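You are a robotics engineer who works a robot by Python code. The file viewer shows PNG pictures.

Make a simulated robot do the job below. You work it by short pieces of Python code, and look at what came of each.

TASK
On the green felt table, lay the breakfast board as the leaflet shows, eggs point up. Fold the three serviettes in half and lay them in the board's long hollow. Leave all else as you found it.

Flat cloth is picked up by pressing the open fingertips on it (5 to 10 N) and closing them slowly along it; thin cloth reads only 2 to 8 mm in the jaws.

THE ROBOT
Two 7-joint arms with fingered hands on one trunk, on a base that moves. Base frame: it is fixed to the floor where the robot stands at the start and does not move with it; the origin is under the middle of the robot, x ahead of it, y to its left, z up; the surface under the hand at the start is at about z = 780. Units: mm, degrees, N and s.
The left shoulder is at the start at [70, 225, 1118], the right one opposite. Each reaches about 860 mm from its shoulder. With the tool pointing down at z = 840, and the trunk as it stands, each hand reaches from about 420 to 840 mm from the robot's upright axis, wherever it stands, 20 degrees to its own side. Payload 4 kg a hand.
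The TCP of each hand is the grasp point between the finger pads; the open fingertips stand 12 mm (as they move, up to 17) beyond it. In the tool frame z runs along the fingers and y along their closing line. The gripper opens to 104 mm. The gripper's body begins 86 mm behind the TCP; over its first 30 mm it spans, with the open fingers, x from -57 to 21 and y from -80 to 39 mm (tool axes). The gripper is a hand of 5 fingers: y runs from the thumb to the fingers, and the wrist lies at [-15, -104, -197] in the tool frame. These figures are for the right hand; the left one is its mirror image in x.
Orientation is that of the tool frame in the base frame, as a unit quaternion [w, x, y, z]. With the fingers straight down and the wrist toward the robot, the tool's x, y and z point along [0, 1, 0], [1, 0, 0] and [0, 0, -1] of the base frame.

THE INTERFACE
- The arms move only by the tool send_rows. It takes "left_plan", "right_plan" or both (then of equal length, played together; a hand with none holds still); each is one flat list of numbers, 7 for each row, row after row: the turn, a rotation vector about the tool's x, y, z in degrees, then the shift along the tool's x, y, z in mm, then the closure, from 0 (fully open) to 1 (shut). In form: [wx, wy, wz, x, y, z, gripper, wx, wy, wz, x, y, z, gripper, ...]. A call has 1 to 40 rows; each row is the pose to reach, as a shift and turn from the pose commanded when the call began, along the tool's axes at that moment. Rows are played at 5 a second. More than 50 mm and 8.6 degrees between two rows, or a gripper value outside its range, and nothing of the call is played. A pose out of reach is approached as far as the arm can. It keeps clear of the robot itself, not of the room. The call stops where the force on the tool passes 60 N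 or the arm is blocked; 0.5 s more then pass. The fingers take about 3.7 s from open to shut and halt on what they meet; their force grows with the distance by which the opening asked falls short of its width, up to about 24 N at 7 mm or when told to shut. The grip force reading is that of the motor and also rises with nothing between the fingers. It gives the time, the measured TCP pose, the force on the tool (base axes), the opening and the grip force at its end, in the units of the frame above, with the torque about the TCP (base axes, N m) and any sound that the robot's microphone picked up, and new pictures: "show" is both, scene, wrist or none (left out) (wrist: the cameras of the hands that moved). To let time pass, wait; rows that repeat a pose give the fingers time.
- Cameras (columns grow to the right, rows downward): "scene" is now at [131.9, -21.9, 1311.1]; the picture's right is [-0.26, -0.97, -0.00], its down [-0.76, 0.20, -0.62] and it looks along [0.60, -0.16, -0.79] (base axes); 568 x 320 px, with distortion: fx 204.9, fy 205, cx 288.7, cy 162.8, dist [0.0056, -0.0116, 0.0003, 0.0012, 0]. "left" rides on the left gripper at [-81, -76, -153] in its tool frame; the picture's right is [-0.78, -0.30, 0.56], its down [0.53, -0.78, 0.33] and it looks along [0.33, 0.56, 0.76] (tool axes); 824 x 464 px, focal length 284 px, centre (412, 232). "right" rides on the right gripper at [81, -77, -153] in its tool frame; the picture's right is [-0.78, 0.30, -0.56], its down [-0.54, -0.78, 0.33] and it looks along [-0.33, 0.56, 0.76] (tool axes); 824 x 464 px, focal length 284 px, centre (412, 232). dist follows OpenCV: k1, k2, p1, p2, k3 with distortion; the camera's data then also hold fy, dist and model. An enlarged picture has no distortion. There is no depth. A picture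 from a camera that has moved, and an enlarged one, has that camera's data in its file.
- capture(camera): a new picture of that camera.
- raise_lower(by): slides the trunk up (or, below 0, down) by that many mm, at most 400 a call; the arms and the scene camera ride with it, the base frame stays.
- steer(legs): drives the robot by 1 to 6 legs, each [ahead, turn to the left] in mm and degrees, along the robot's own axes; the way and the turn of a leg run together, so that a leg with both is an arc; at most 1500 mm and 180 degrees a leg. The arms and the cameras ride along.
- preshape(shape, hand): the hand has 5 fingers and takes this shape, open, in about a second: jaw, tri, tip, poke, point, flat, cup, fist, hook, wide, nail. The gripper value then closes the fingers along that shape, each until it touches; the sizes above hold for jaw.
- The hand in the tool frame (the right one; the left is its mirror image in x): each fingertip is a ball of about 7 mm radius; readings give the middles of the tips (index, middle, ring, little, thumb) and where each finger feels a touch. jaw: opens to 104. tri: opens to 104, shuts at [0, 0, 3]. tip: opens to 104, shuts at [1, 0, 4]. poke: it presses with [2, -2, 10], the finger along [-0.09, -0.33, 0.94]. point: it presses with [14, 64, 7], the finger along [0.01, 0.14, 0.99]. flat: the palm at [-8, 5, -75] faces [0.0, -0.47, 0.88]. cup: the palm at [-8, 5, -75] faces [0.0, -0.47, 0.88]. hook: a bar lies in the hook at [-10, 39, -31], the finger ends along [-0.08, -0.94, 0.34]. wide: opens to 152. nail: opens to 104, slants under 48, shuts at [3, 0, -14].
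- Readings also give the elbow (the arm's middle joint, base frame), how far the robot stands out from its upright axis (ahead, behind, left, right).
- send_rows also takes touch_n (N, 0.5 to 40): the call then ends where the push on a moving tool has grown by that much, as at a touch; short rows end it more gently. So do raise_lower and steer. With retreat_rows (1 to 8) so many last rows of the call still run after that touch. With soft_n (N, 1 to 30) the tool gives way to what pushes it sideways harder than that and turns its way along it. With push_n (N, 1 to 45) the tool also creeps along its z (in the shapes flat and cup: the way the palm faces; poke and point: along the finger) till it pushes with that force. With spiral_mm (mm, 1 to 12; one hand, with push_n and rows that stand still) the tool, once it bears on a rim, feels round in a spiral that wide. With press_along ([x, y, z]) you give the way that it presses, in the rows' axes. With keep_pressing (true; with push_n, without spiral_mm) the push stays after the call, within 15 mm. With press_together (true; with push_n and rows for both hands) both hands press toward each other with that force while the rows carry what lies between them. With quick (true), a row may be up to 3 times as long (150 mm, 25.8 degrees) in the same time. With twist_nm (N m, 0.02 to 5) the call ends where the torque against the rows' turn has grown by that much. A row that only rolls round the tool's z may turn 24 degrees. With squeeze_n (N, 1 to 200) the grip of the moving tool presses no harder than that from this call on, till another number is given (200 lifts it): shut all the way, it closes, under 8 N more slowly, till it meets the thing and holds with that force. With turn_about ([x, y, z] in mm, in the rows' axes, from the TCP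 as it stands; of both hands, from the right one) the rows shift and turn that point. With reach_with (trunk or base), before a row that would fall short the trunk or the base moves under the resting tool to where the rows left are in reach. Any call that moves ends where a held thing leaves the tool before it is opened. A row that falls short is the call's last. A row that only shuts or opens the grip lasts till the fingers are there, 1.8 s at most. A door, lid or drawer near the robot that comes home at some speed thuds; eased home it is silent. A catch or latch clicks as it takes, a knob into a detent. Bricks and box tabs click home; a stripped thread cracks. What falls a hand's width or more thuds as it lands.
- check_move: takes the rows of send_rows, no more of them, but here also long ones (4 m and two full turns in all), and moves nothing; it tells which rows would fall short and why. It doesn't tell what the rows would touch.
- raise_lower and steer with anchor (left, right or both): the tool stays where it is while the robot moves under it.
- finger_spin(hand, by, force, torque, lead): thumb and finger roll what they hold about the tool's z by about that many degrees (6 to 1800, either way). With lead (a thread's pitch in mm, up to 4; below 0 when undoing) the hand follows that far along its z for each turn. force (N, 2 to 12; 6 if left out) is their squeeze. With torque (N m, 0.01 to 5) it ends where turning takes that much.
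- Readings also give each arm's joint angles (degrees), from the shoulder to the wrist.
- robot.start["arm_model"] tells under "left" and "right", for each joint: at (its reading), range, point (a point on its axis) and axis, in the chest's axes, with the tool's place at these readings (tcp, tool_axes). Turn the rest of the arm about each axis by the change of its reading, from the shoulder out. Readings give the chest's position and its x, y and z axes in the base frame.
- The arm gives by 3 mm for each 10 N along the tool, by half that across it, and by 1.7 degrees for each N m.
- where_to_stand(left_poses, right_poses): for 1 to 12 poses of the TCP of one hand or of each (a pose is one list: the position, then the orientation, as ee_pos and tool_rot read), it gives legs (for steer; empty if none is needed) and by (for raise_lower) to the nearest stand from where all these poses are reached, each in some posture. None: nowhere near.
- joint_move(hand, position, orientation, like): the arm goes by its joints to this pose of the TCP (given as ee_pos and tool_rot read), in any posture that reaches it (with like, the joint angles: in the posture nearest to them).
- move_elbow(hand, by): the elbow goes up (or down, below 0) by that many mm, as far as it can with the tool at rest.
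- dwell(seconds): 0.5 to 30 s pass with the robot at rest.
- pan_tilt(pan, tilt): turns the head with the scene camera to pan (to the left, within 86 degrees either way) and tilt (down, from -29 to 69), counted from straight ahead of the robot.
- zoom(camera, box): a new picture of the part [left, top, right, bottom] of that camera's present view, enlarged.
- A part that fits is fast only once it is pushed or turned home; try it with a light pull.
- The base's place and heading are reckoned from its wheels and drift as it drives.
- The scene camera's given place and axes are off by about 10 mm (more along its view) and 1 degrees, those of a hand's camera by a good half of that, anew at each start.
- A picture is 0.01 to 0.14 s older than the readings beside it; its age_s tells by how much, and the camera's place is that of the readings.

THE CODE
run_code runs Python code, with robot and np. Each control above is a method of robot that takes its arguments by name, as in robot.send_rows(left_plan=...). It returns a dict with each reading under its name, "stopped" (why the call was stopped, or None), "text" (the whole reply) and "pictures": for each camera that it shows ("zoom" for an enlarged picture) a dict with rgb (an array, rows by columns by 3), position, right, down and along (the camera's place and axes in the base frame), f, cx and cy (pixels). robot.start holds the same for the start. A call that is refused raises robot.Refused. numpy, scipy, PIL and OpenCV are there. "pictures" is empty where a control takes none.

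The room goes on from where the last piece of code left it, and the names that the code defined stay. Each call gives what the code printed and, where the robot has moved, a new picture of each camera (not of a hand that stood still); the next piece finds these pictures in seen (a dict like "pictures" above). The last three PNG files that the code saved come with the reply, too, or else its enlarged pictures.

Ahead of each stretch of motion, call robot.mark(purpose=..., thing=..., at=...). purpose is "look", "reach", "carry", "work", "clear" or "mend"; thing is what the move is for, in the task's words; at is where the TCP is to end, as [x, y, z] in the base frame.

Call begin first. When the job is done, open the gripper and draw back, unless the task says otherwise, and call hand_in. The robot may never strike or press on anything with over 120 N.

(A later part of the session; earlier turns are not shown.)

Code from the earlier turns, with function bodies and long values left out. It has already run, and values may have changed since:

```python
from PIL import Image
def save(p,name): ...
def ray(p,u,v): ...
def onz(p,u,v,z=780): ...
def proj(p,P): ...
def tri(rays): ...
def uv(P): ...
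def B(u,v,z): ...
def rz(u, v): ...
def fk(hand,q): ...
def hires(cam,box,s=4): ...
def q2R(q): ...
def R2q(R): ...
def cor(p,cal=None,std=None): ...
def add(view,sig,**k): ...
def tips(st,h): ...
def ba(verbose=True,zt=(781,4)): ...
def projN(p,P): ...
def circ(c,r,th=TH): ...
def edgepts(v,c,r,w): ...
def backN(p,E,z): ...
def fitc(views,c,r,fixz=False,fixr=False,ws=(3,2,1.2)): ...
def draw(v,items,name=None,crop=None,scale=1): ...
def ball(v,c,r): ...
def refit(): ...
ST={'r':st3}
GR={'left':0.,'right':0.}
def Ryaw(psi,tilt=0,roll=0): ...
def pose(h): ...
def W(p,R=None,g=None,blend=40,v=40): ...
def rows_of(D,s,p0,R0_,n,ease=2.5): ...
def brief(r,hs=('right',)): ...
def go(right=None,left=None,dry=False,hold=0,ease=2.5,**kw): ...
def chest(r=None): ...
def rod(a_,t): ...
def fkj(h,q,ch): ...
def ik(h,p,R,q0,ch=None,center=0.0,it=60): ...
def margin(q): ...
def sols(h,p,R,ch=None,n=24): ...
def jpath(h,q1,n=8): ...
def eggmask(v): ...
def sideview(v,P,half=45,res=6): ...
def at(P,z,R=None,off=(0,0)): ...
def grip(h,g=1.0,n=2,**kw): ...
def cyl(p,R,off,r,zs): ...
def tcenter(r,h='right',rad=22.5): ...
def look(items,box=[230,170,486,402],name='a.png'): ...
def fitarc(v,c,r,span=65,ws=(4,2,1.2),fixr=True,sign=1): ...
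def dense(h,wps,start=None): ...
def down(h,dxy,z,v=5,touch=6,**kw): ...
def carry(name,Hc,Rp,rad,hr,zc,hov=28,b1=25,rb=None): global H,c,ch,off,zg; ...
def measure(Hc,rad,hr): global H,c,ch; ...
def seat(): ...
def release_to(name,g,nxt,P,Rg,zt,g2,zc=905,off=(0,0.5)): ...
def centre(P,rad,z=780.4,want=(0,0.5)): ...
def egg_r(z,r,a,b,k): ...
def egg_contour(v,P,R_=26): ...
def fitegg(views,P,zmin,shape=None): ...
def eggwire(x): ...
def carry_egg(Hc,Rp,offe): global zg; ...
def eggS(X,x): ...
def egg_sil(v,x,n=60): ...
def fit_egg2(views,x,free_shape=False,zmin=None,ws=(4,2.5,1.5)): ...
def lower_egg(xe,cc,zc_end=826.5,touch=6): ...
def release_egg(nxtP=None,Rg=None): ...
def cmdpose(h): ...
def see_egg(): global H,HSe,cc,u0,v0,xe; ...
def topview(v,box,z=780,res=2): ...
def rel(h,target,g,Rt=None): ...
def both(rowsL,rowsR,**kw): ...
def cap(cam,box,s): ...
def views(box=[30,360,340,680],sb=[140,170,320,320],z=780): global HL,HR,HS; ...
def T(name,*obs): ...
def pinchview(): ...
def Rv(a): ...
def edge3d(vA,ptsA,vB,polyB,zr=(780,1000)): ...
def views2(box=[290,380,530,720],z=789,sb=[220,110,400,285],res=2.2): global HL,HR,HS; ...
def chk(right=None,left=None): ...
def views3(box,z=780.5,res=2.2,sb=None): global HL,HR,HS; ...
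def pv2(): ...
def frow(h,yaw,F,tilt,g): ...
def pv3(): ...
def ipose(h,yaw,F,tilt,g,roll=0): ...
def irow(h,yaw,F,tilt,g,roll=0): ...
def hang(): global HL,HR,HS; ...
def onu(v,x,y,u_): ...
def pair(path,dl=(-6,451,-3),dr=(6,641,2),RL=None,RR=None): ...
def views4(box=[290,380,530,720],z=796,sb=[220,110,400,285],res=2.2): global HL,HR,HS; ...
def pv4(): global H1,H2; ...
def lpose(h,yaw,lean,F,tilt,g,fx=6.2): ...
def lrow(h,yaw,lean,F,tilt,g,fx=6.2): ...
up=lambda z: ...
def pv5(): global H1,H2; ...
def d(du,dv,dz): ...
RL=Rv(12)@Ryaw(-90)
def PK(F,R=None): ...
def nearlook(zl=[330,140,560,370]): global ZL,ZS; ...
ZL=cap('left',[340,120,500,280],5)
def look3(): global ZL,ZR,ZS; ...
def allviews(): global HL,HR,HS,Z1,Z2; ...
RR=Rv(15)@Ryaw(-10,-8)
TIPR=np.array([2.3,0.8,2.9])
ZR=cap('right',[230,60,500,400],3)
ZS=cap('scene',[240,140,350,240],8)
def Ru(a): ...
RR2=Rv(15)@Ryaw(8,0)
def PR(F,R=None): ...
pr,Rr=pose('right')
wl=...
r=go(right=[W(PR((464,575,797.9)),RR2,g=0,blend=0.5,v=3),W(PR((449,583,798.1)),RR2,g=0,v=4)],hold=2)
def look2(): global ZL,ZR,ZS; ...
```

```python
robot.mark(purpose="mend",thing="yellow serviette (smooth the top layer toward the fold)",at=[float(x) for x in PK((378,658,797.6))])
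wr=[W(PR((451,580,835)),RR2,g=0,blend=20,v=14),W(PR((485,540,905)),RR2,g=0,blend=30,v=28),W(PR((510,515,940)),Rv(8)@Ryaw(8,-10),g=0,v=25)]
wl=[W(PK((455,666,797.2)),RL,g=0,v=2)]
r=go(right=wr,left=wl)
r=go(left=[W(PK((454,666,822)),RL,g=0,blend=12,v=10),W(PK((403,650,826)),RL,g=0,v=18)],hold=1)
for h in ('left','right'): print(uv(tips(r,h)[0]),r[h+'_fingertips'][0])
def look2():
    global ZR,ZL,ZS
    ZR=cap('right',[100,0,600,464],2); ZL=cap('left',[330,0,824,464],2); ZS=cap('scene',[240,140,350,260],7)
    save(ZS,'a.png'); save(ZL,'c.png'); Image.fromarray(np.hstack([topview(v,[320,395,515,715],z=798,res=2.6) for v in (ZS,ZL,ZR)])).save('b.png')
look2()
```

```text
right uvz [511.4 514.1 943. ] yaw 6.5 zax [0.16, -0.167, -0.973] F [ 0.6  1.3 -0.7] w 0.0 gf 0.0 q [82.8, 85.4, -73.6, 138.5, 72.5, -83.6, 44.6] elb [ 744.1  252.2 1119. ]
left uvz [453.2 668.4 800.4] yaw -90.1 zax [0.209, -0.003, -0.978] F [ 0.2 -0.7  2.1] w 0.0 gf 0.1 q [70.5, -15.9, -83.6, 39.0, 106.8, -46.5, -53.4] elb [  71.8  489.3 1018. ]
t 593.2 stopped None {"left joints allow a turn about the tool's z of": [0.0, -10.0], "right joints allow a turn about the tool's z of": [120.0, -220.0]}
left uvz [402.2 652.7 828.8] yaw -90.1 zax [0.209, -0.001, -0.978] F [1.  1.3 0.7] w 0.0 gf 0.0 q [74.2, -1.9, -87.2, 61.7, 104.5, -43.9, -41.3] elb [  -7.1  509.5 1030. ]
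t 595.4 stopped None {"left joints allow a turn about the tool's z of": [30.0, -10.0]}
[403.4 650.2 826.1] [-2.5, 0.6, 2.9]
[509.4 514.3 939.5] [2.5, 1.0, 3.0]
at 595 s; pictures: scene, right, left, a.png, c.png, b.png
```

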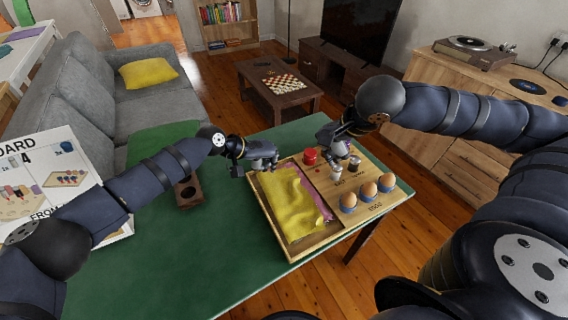

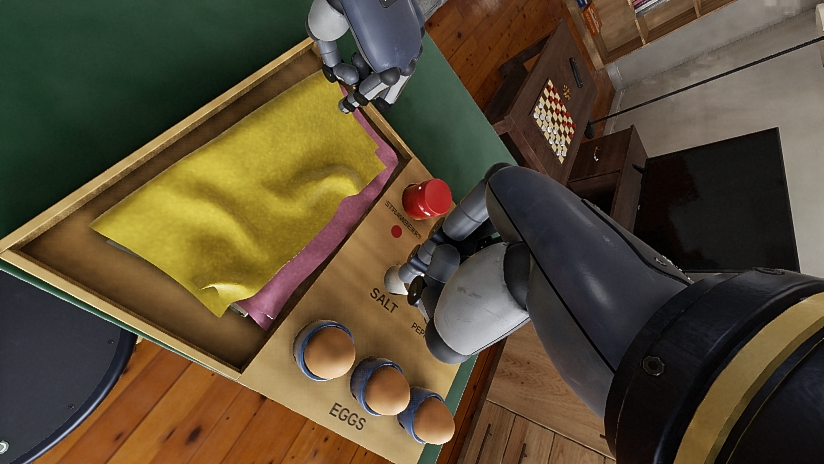

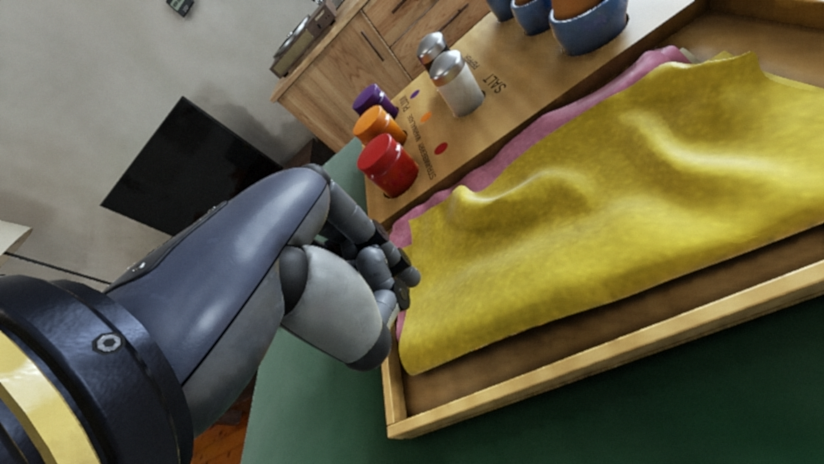

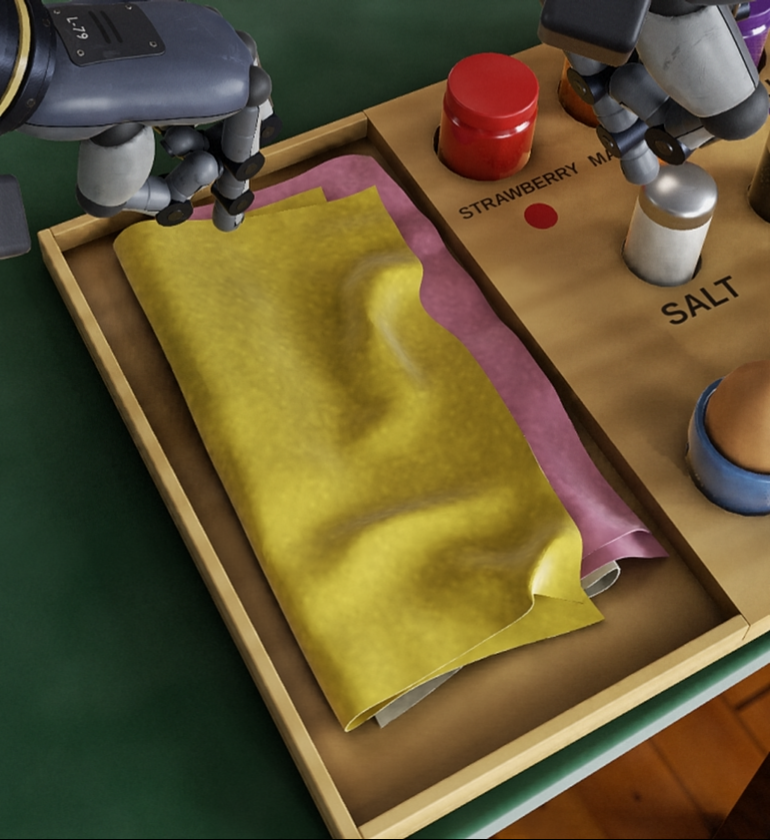

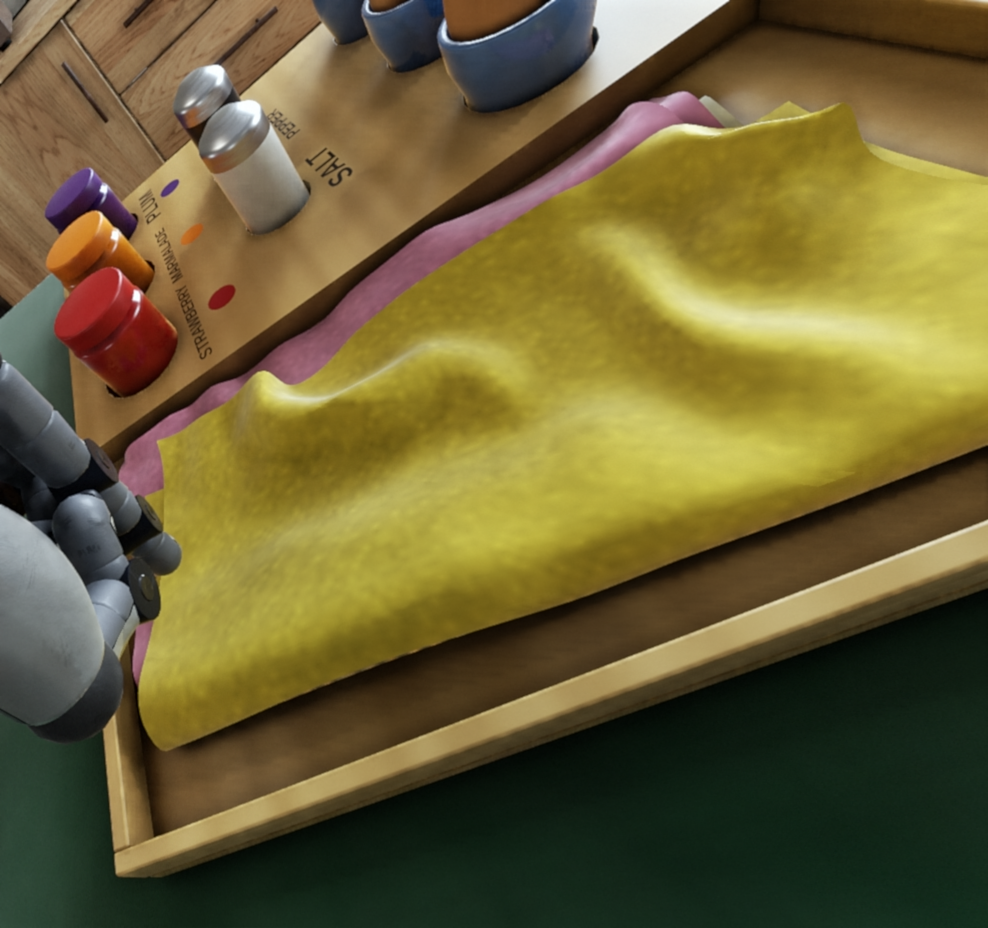

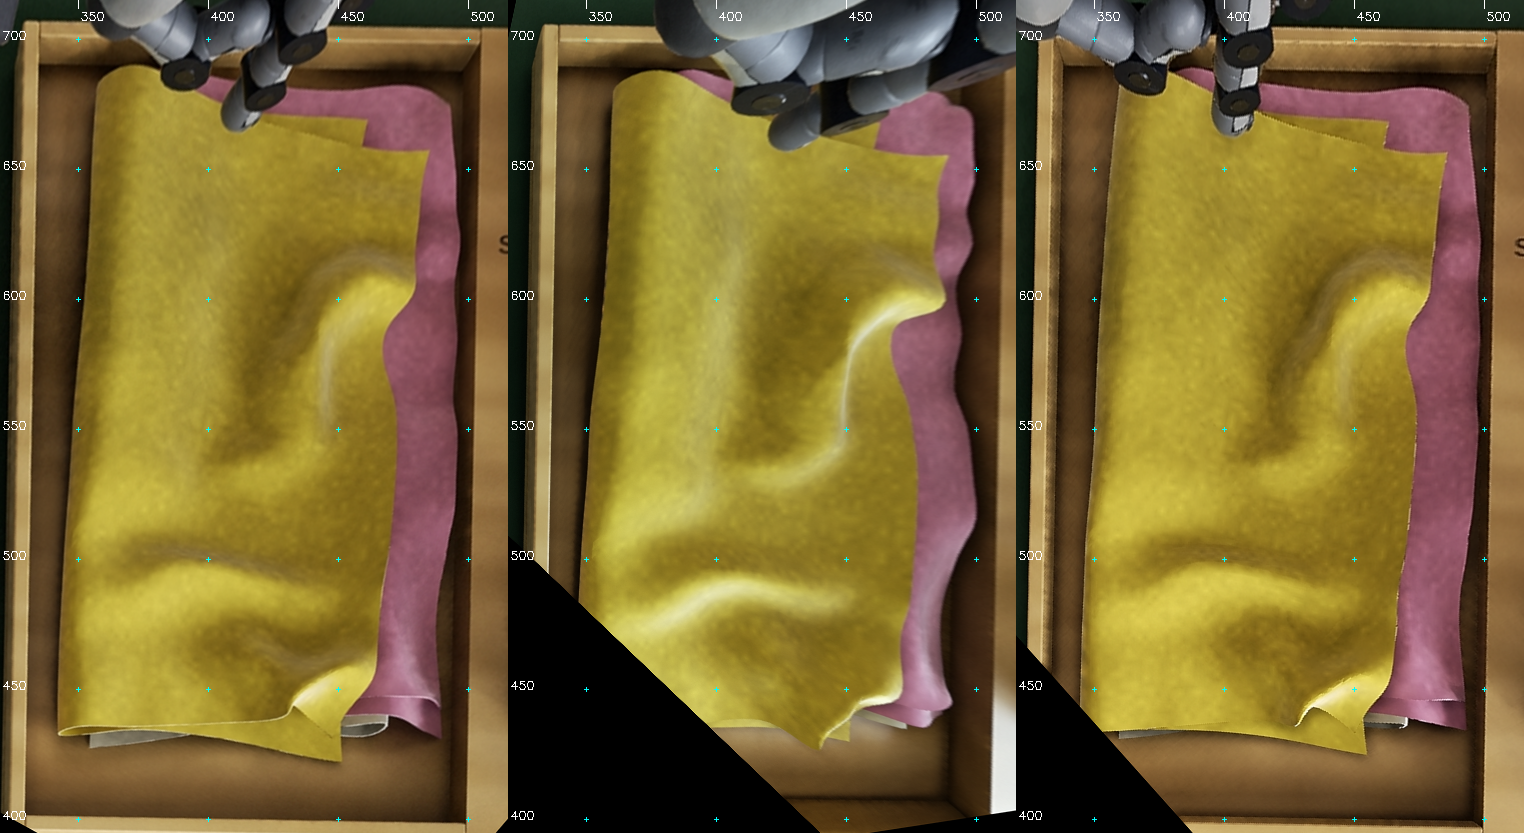

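```python
r=go(left=[W(PK((405,651,797.7)),RL,g=0,blend=0.5,v=7),W(PK((383,656,797.7)),RL,g=0,v=4)],hold=2)
for h in ('left',): print(uv(tips(r,h)[0]),r[h+'_fingertips'][0])
look2()
```

```text
left uvz [381.6 657.9 800.6] yaw -90.1 zax [0.209, -0.003, -0.978] F [0.7 0.5 1.8] w 0.0 gf 0.1 q [71.5, 0.3, -87.6, 61.2, 105.7, -43.2, -45.8] elb [ -19.7  506.2 1015. ]
t 598.5 stopped None {'left_mean force': [0.16, -0.86, 1.49], 'right_mean force': [1.01, -0.74, -0.93], "left joints allow a turn about the tool's z of": [30.0, -10.0]}
[382.8 655.4 797.9] [-2.5, 0.6, 2.9]
at 599 s; pictures: scene, left, a.png, c.png, b.png
```

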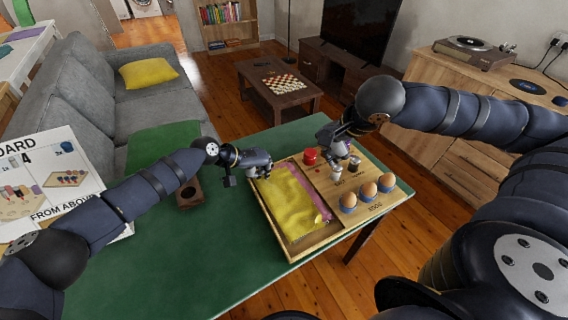

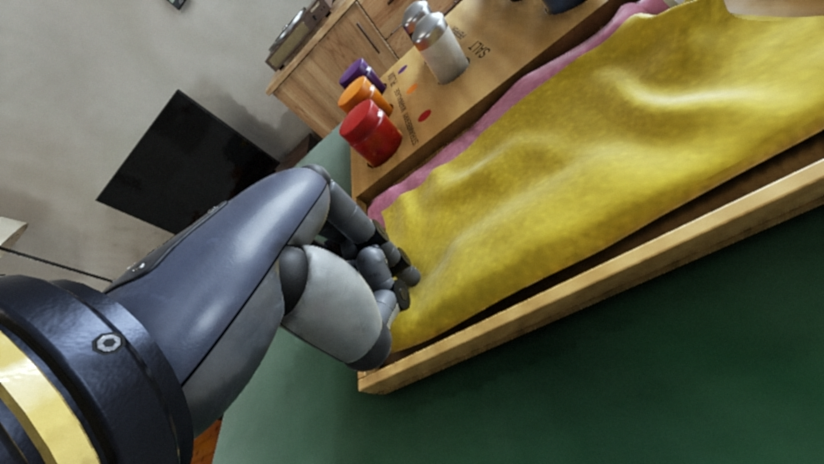

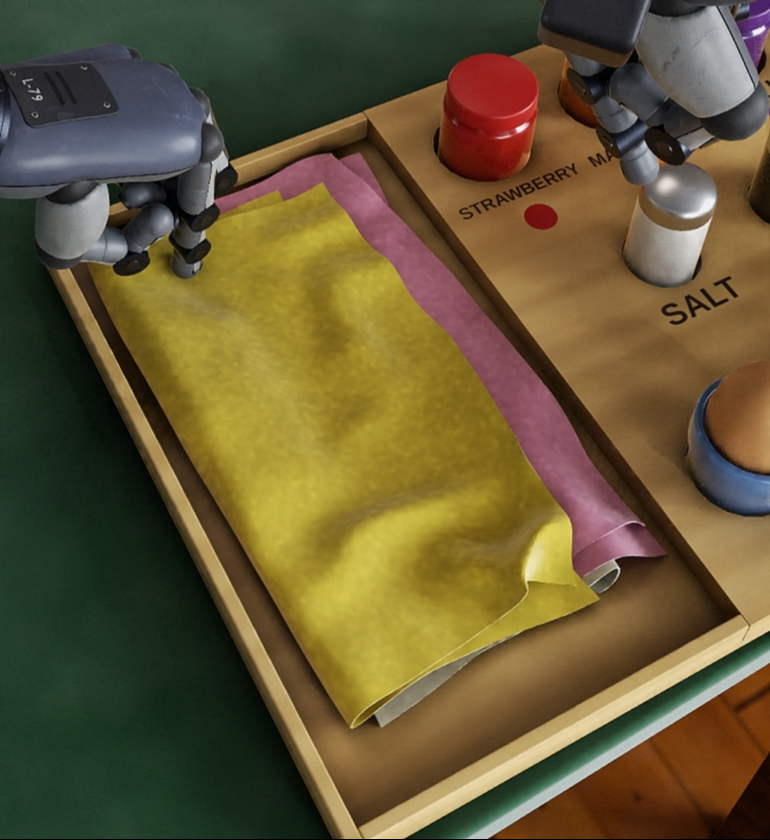

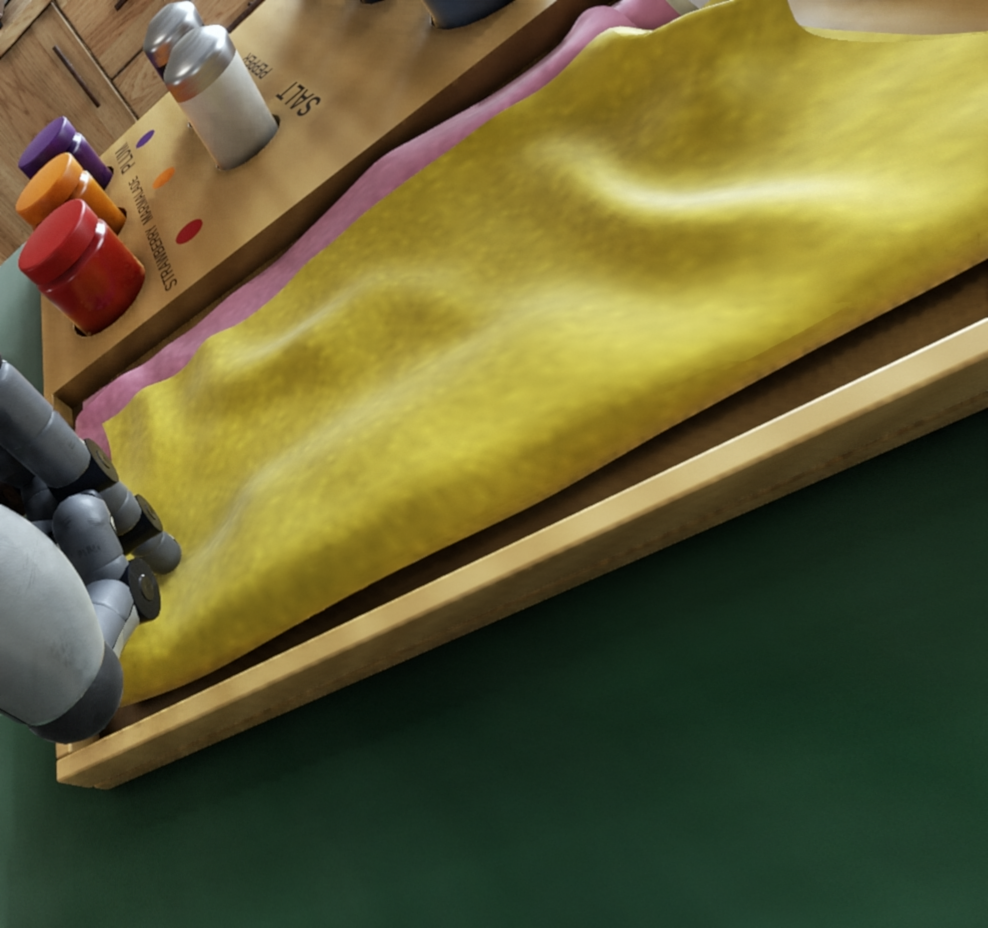

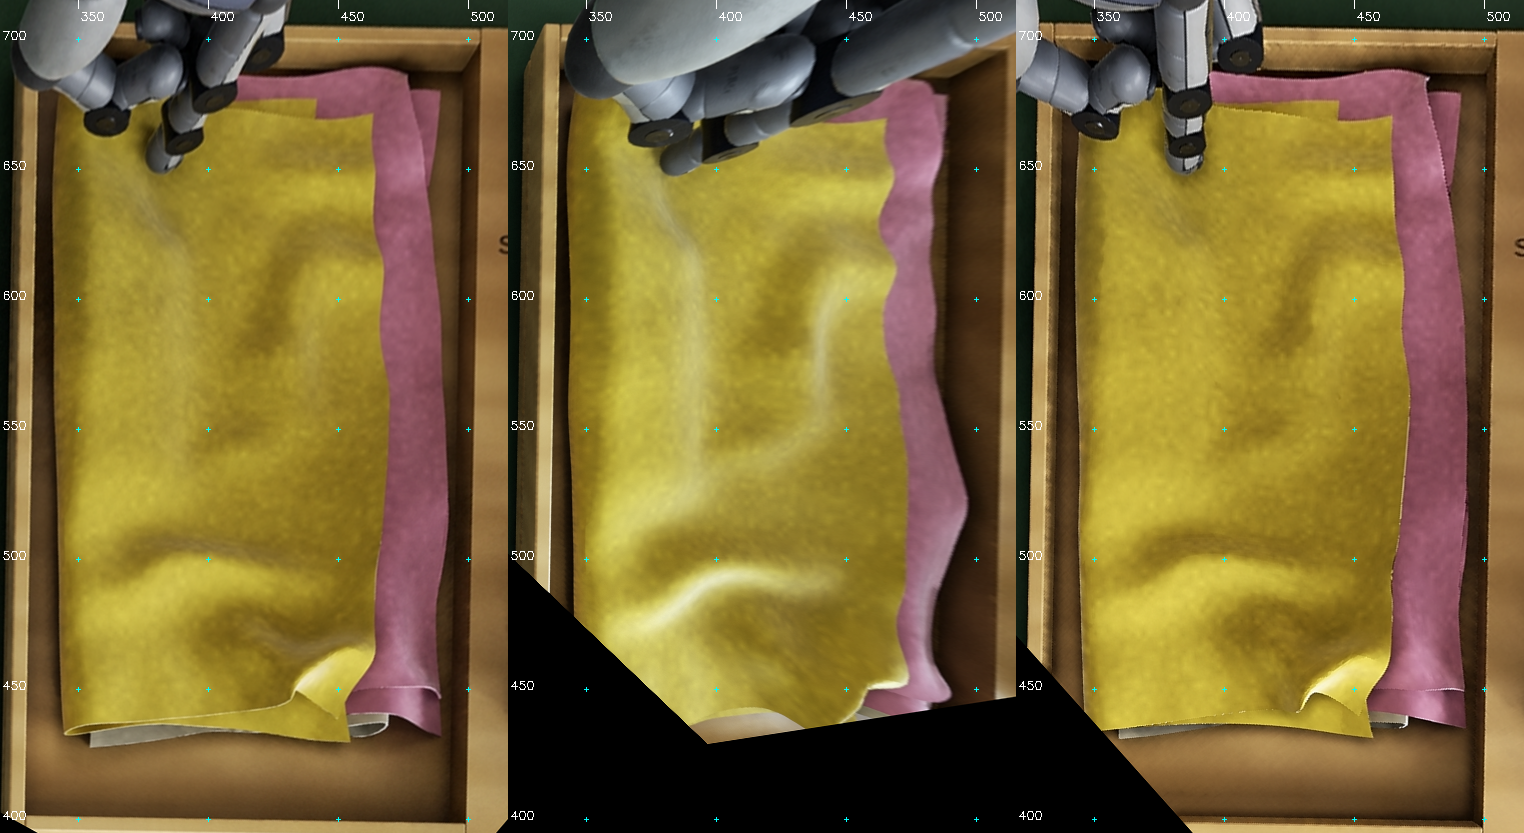

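```python
r=go(left=[W(PK((402,651,797.6)),RL,g=0,v=4)],hold=2)
for h in ('left',): print(uv(tips(r,h)[0]),r[h+'_fingertips'][0])
look2()
```

```text
left uvz [400.8 653.2 800.2] yaw -90.1 zax [0.209, -0.003, -0.978] F [0.6 0.4 1.8] w 0.0 gf 0.0 q [71.3, -2.6, -87.6, 59.0, 104.8, -42.8, -44.9] elb [  -2.7  504.5 1014. ]
t 600.9 stopped None {'left_mean force': [0.1, -1.12, 1.3], 'right_mean force': [1.1, -0.81, -0.88], "left joints allow a turn about the tool's z of": [30.0, -10.0]}
[401.  650.8 797.2] [-2.4, -0.4, 3.0]
at 601 s; pictures: scene, left, a.png, c.png, b.png
```

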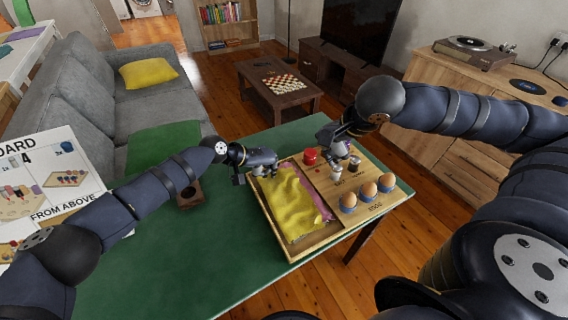

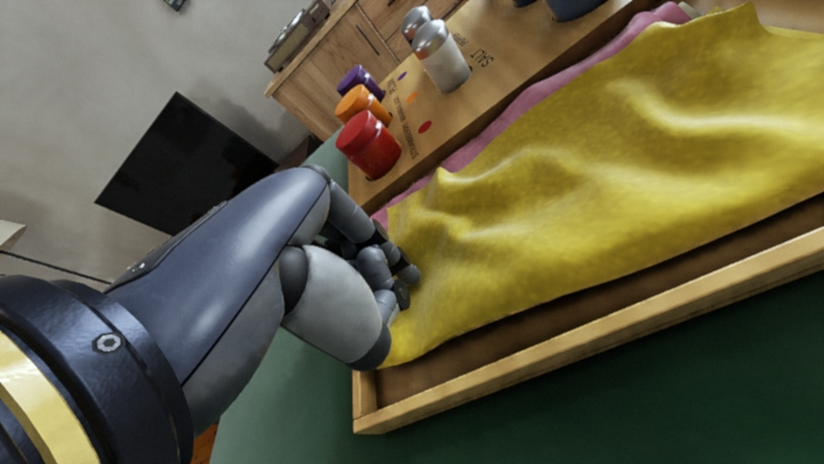

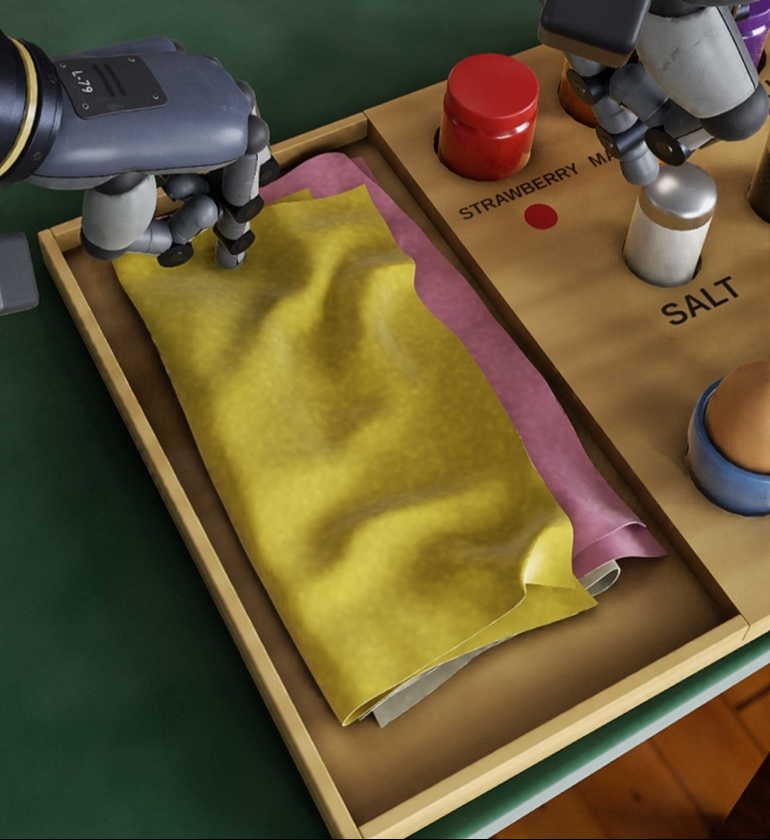

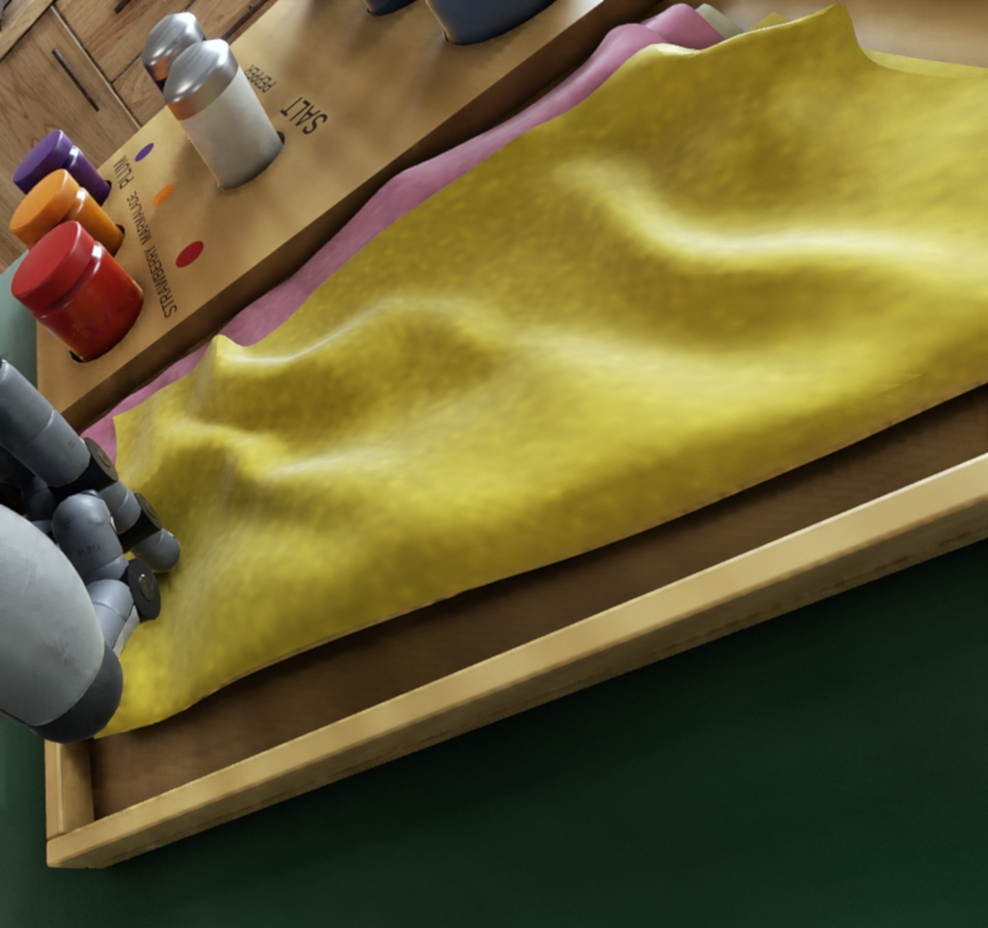

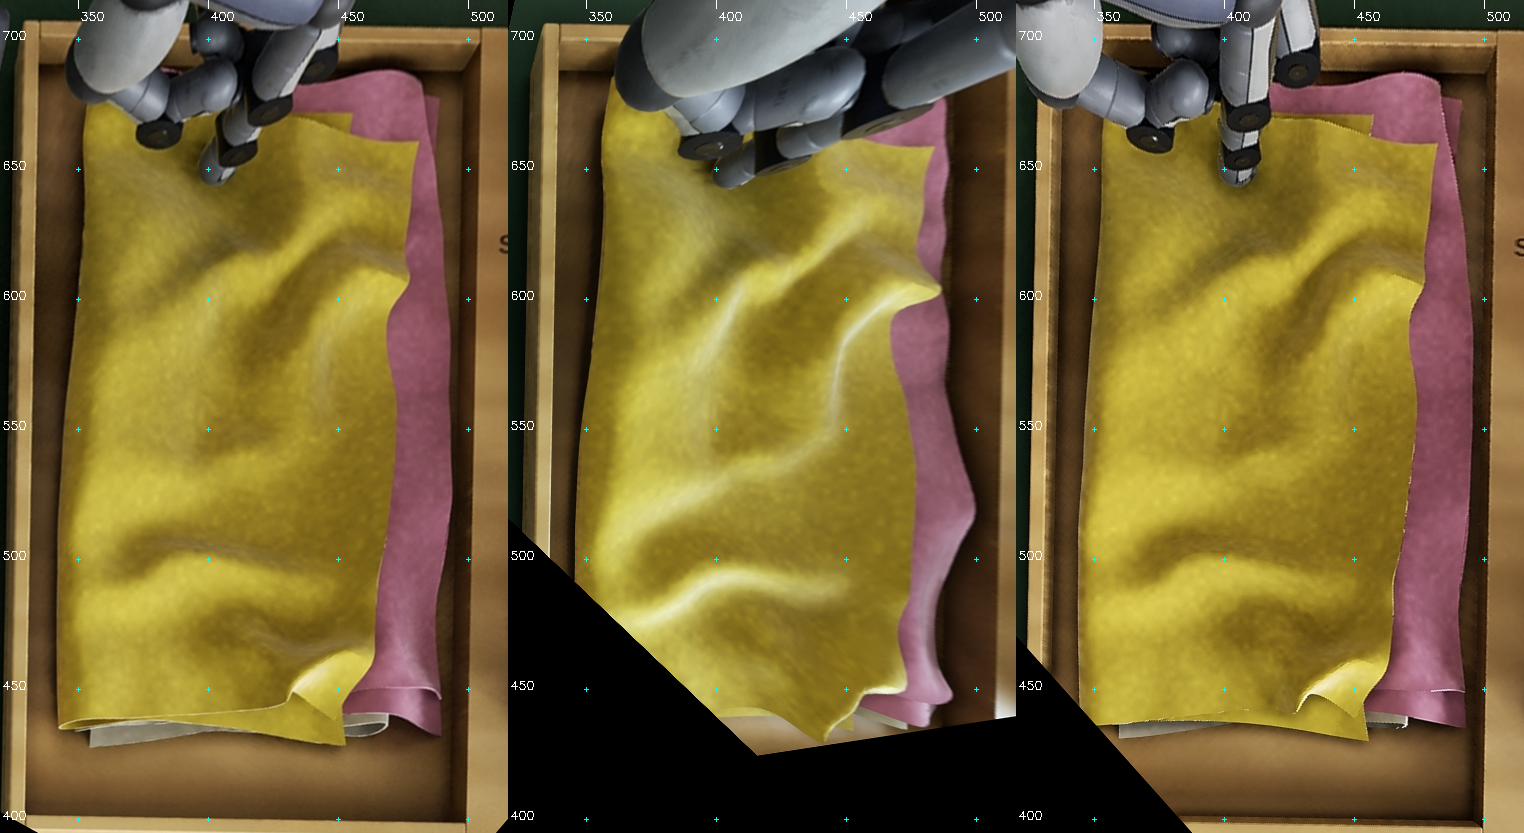

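```python
robot.mark(purpose="mend",thing="yellow serviette's top far corner",at=[float(x) for x in PK((460,663,797.7))])
wl=[W(PK((403,651,826)),RL,g=0,blend=14,v=12),W(PK((473,652,826)),RL,g=0,blend=14,v=22),W(PK((474,652,797.7)),RL,g=0,blend=0.5,v=7),W(PK((460,662,797.7)),RL,g=0,v=4)]
chk(left=wl)
r=go(left=wl,hold=2)
for h in ('left',): print(uv(tips(r,h)[0]),r[h+'_fingertips'][0])
look2()
```

```text
16 every row is in reach
left uvz [458.8 663.9 800.5] yaw -90.1 zax [0.209, -0.003, -0.978] F [ 0.5 -1.   0.7] w 0.0 gf 0.0 q [70.9, -16.4, -84.9, 39.2, 107.6, -45.7, -52.7] elb [  75.   489.1 1019. ]
t 605.2 stopped None {'left_mean force': [-1.27, -0.59, 0.62], 'right_mean force': [1.54, -0.57, -0.7], "left joints allow a turn about the tool's z of": [0.0, -10.0]}
[460.2 661.9 797.6] [-2.0, 0.8, 3.1]
at 605 s; pictures: scene, left, a.png, c.png, b.png
```

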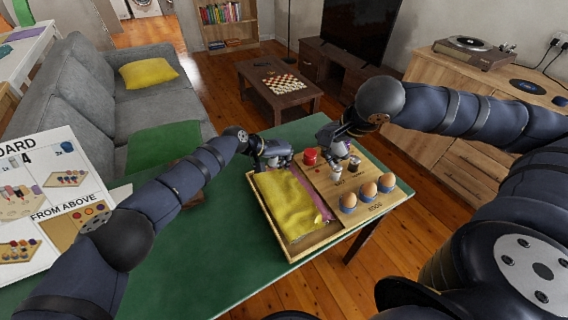

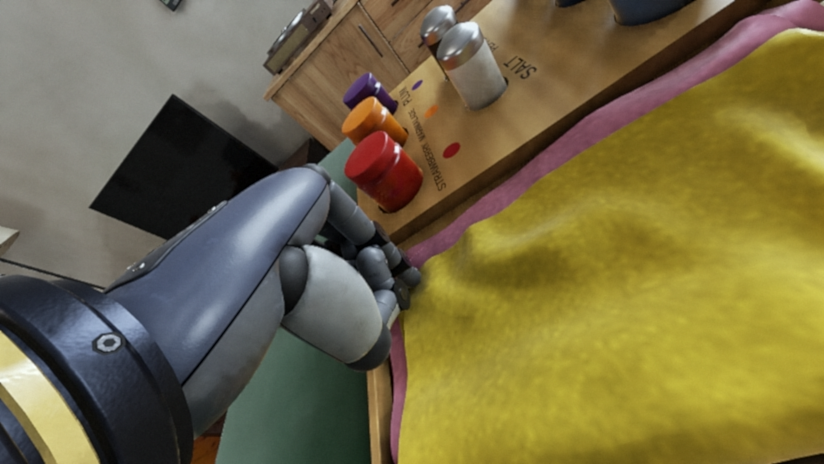

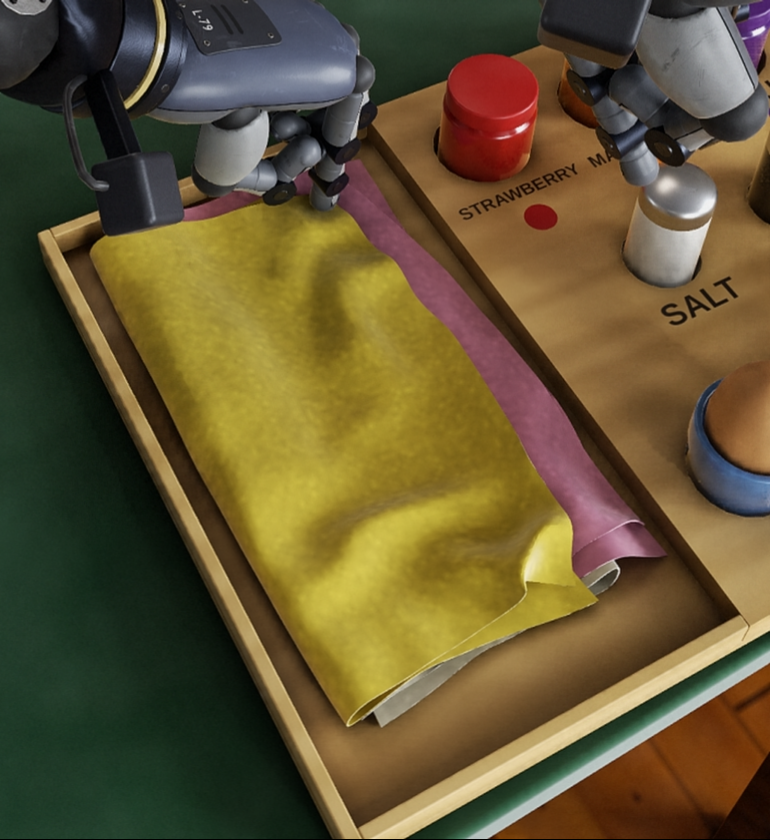

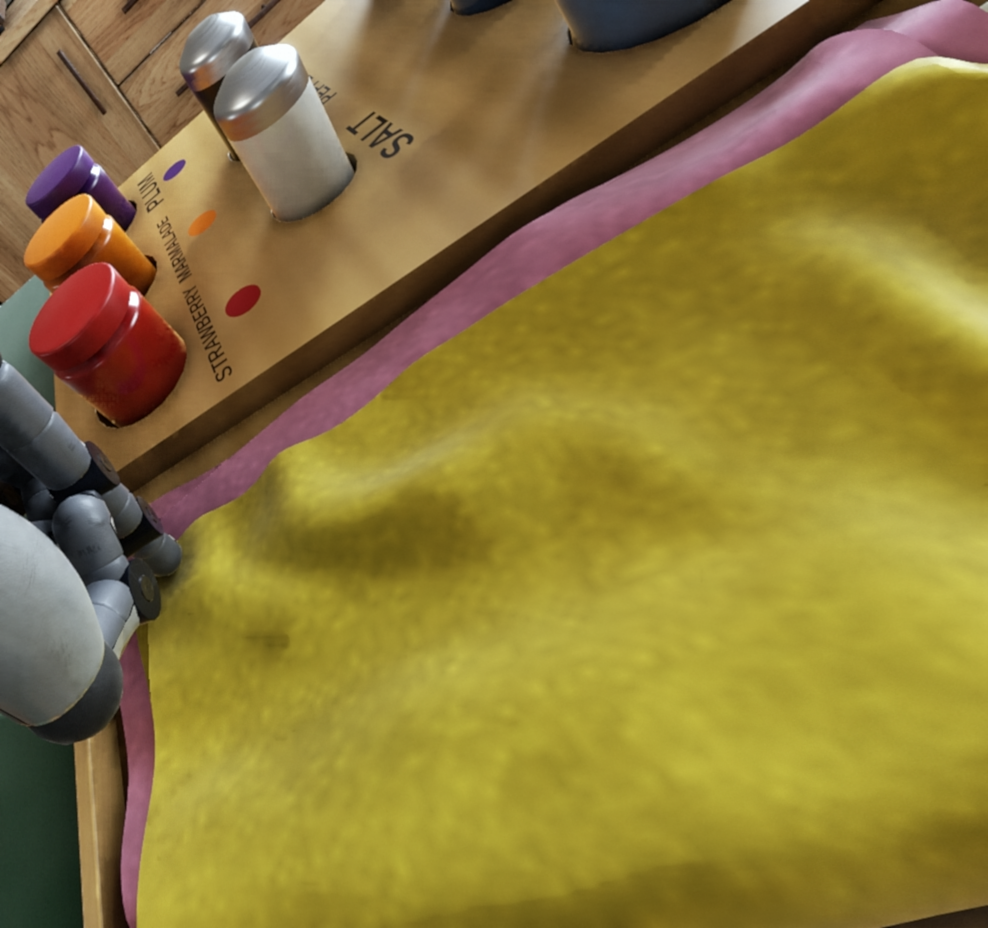

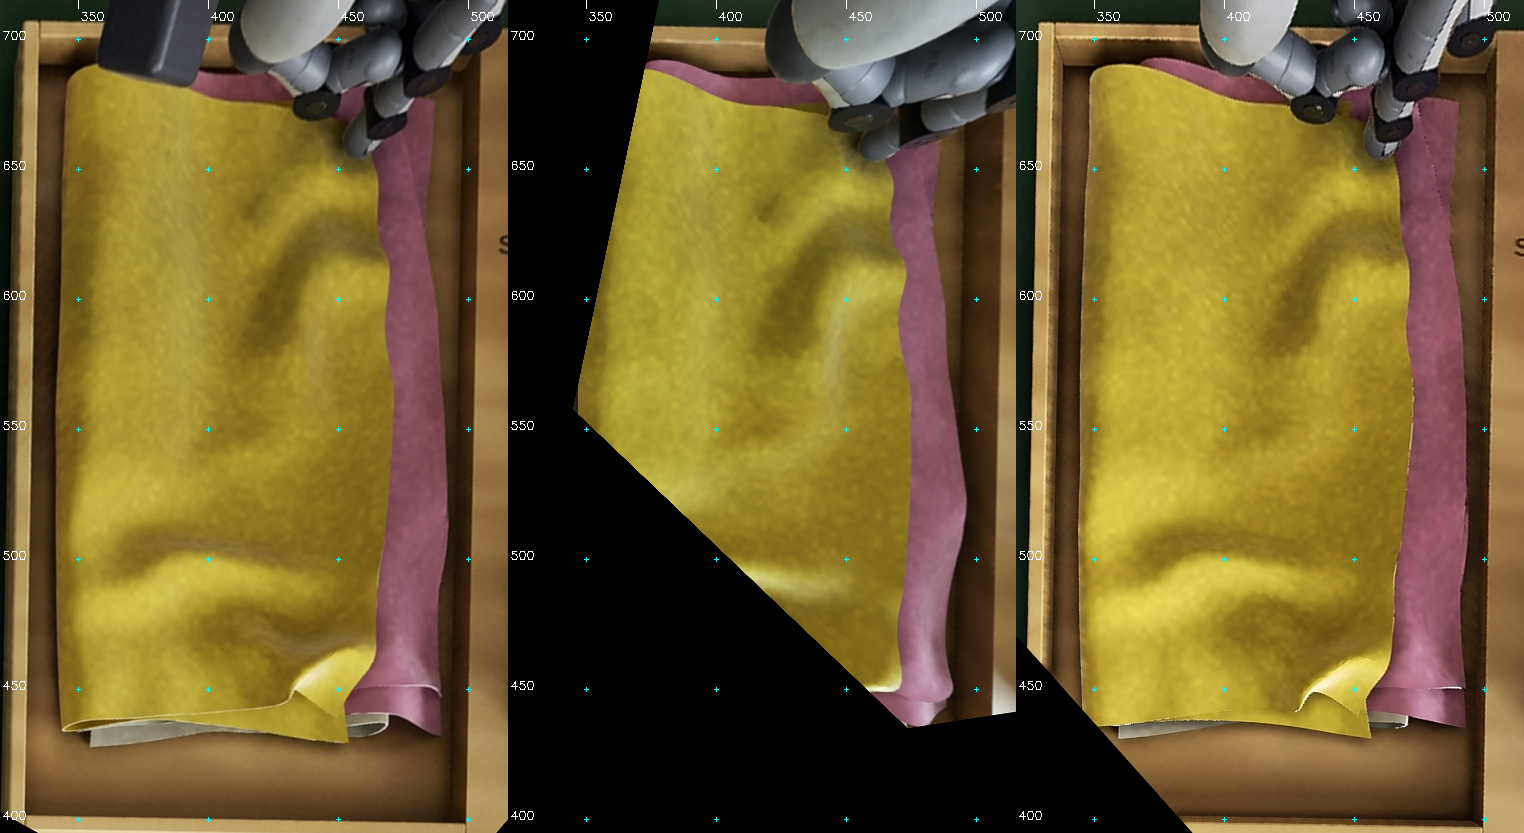

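```python
r=go(left=[W(PK((460,662,822)),RL,g=0,blend=12,v=8),W(PK((425,690,850)),RL,g=0,v=16)],hold=1)
ZR=cap('right',[320,90,430,200],8); ZL=cap('left',[380,220,520,420],5); ZS=cap('scene',[262,150,312,190],16)
save(ZS,'a.png'); save(ZL,'c.png'); Image.fromarray(np.hstack([topview(v,[400,620,510,705],z=797,res=5) for v in (ZS,ZL,ZR)])).save('b.png')
```

```text
left uvz [423.8 692.8 852.5] yaw -90.1 zax [0.209, -0.003, -0.978] F [-0.1  0.8 -0.5] w 0.0 gf 0.2 q [75.7, -11.4, -81.1, 42.8, 108.2, -51.3, -51.5] elb [  47.1  504.4 1043. ]
t 607.3 stopped None {"left joints allow a turn about the tool's z of": [10.0, -20.0]}
at 607 s; pictures: scene, left, a.png, c.png, b.png
```

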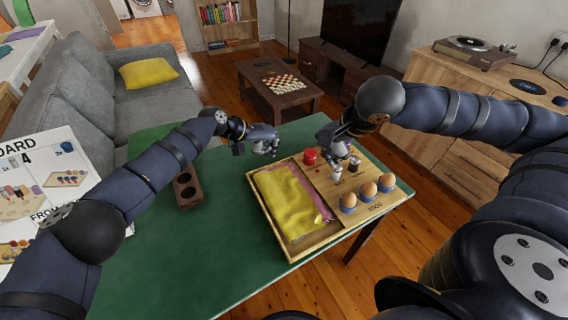

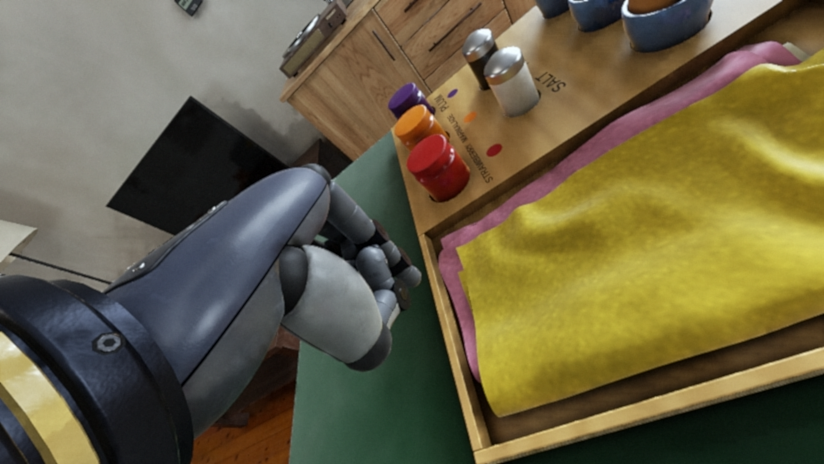

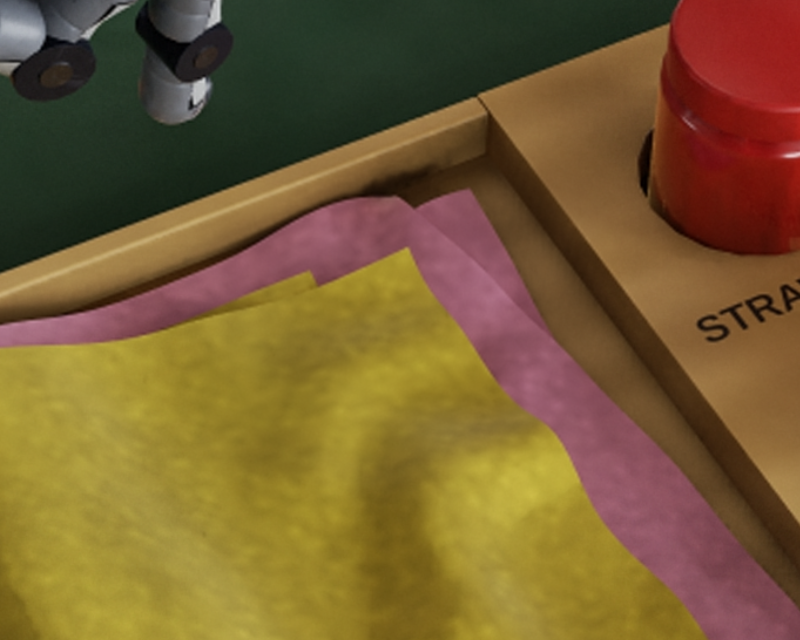

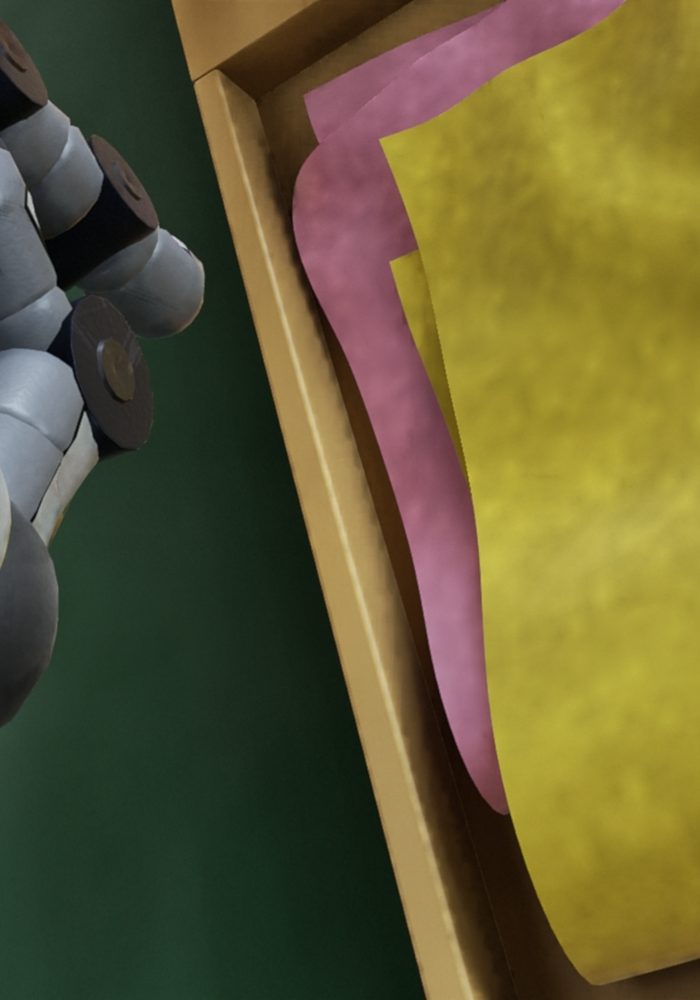

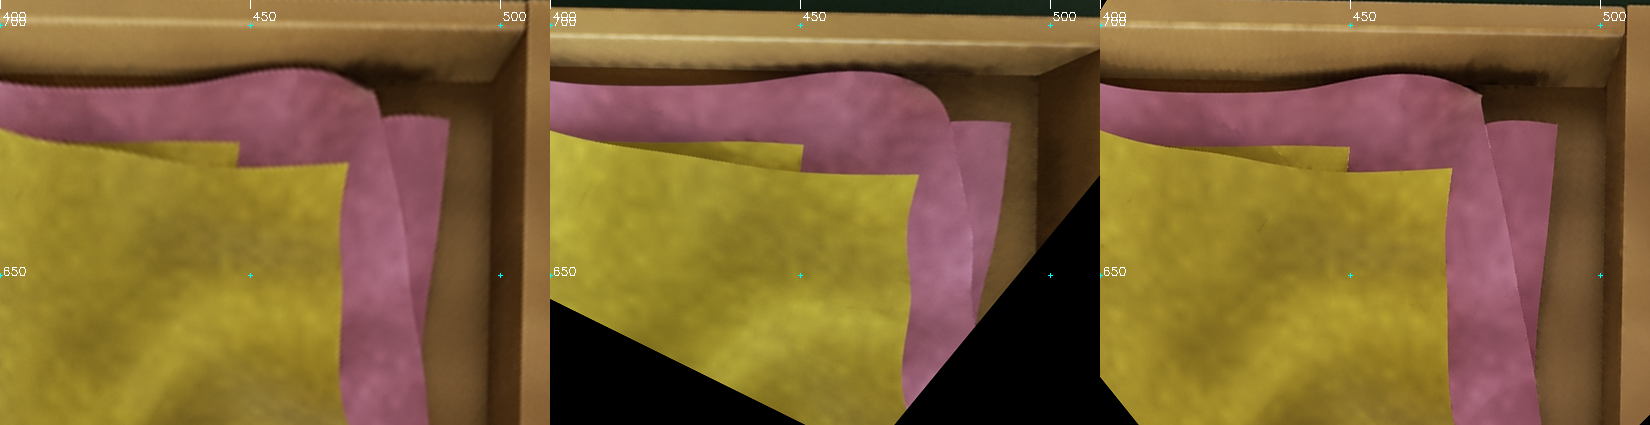

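```python
robot.mark(purpose="clear",thing="breakfast board",at=[float(x) for x in B(585,470,1010)])
wl=[W(B(390,660,905),blend=40,v=30),W(B(170,480,965),Ryaw(-70),v=42)]
wr=[W(B(540,495,985),blend=20,v=18),W(B(600,470,1015),Ryaw(10,-15),v=18)]
chk(left=wl,right=wr)
r=go(left=wl,right=wr)
for h in ('left','right'):
    r=robot.preshape(shape='jaw',hand=h); ST['r']=r; GR[h]=0.0
print(r['left_gripper_width'],r['right_gripper_width'],r['left_shape'],r['right_shape'])
ZS=cap('scene',[235,125,425,275],5); save(ZS,'a.png')
ZR=cap('right',[0,0,824,464],1.6); save(ZR,'c.png')
Image.fromarray(np.hstack([topview(v,[315,385,520,715],z=798,res=2.6) for v in (ZS,ZR)])).save('b.png')
```

```text
12 every row is in reach
right uvz [ 600.5  469.1 1015.1] yaw 9.8 zax [0.046, -0.255, -0.966] F [-2.2  2.  -2. ] w 0.0 gf 0.2 q [93.2, 101.4, -68.7, 126.7, 97.5, -88.9, 17.8] elb [ 746.1  159.5 1124. ]
left uvz [169.8 479.5 964.9] yaw -70.1 zax [-0.002, -0.001, -1.0] F [-0.3  1.2  0.4] w 0.0 gf 0.1 q [102.8, 42.2, -93.6, 134.1, 85.2, -52.8, 25.6] elb [-243.2  440.1 1175. ]
t 610.2 stopped None {"left joints allow a turn about the tool's z of": [200.0, -160.0], "right joints allow a turn about the tool's z of": [50.0, -100.0]}
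96.3 93.0 jaw jaw
at 616 s; pictures: scene, right, left, a.png, c.png, b.png
```

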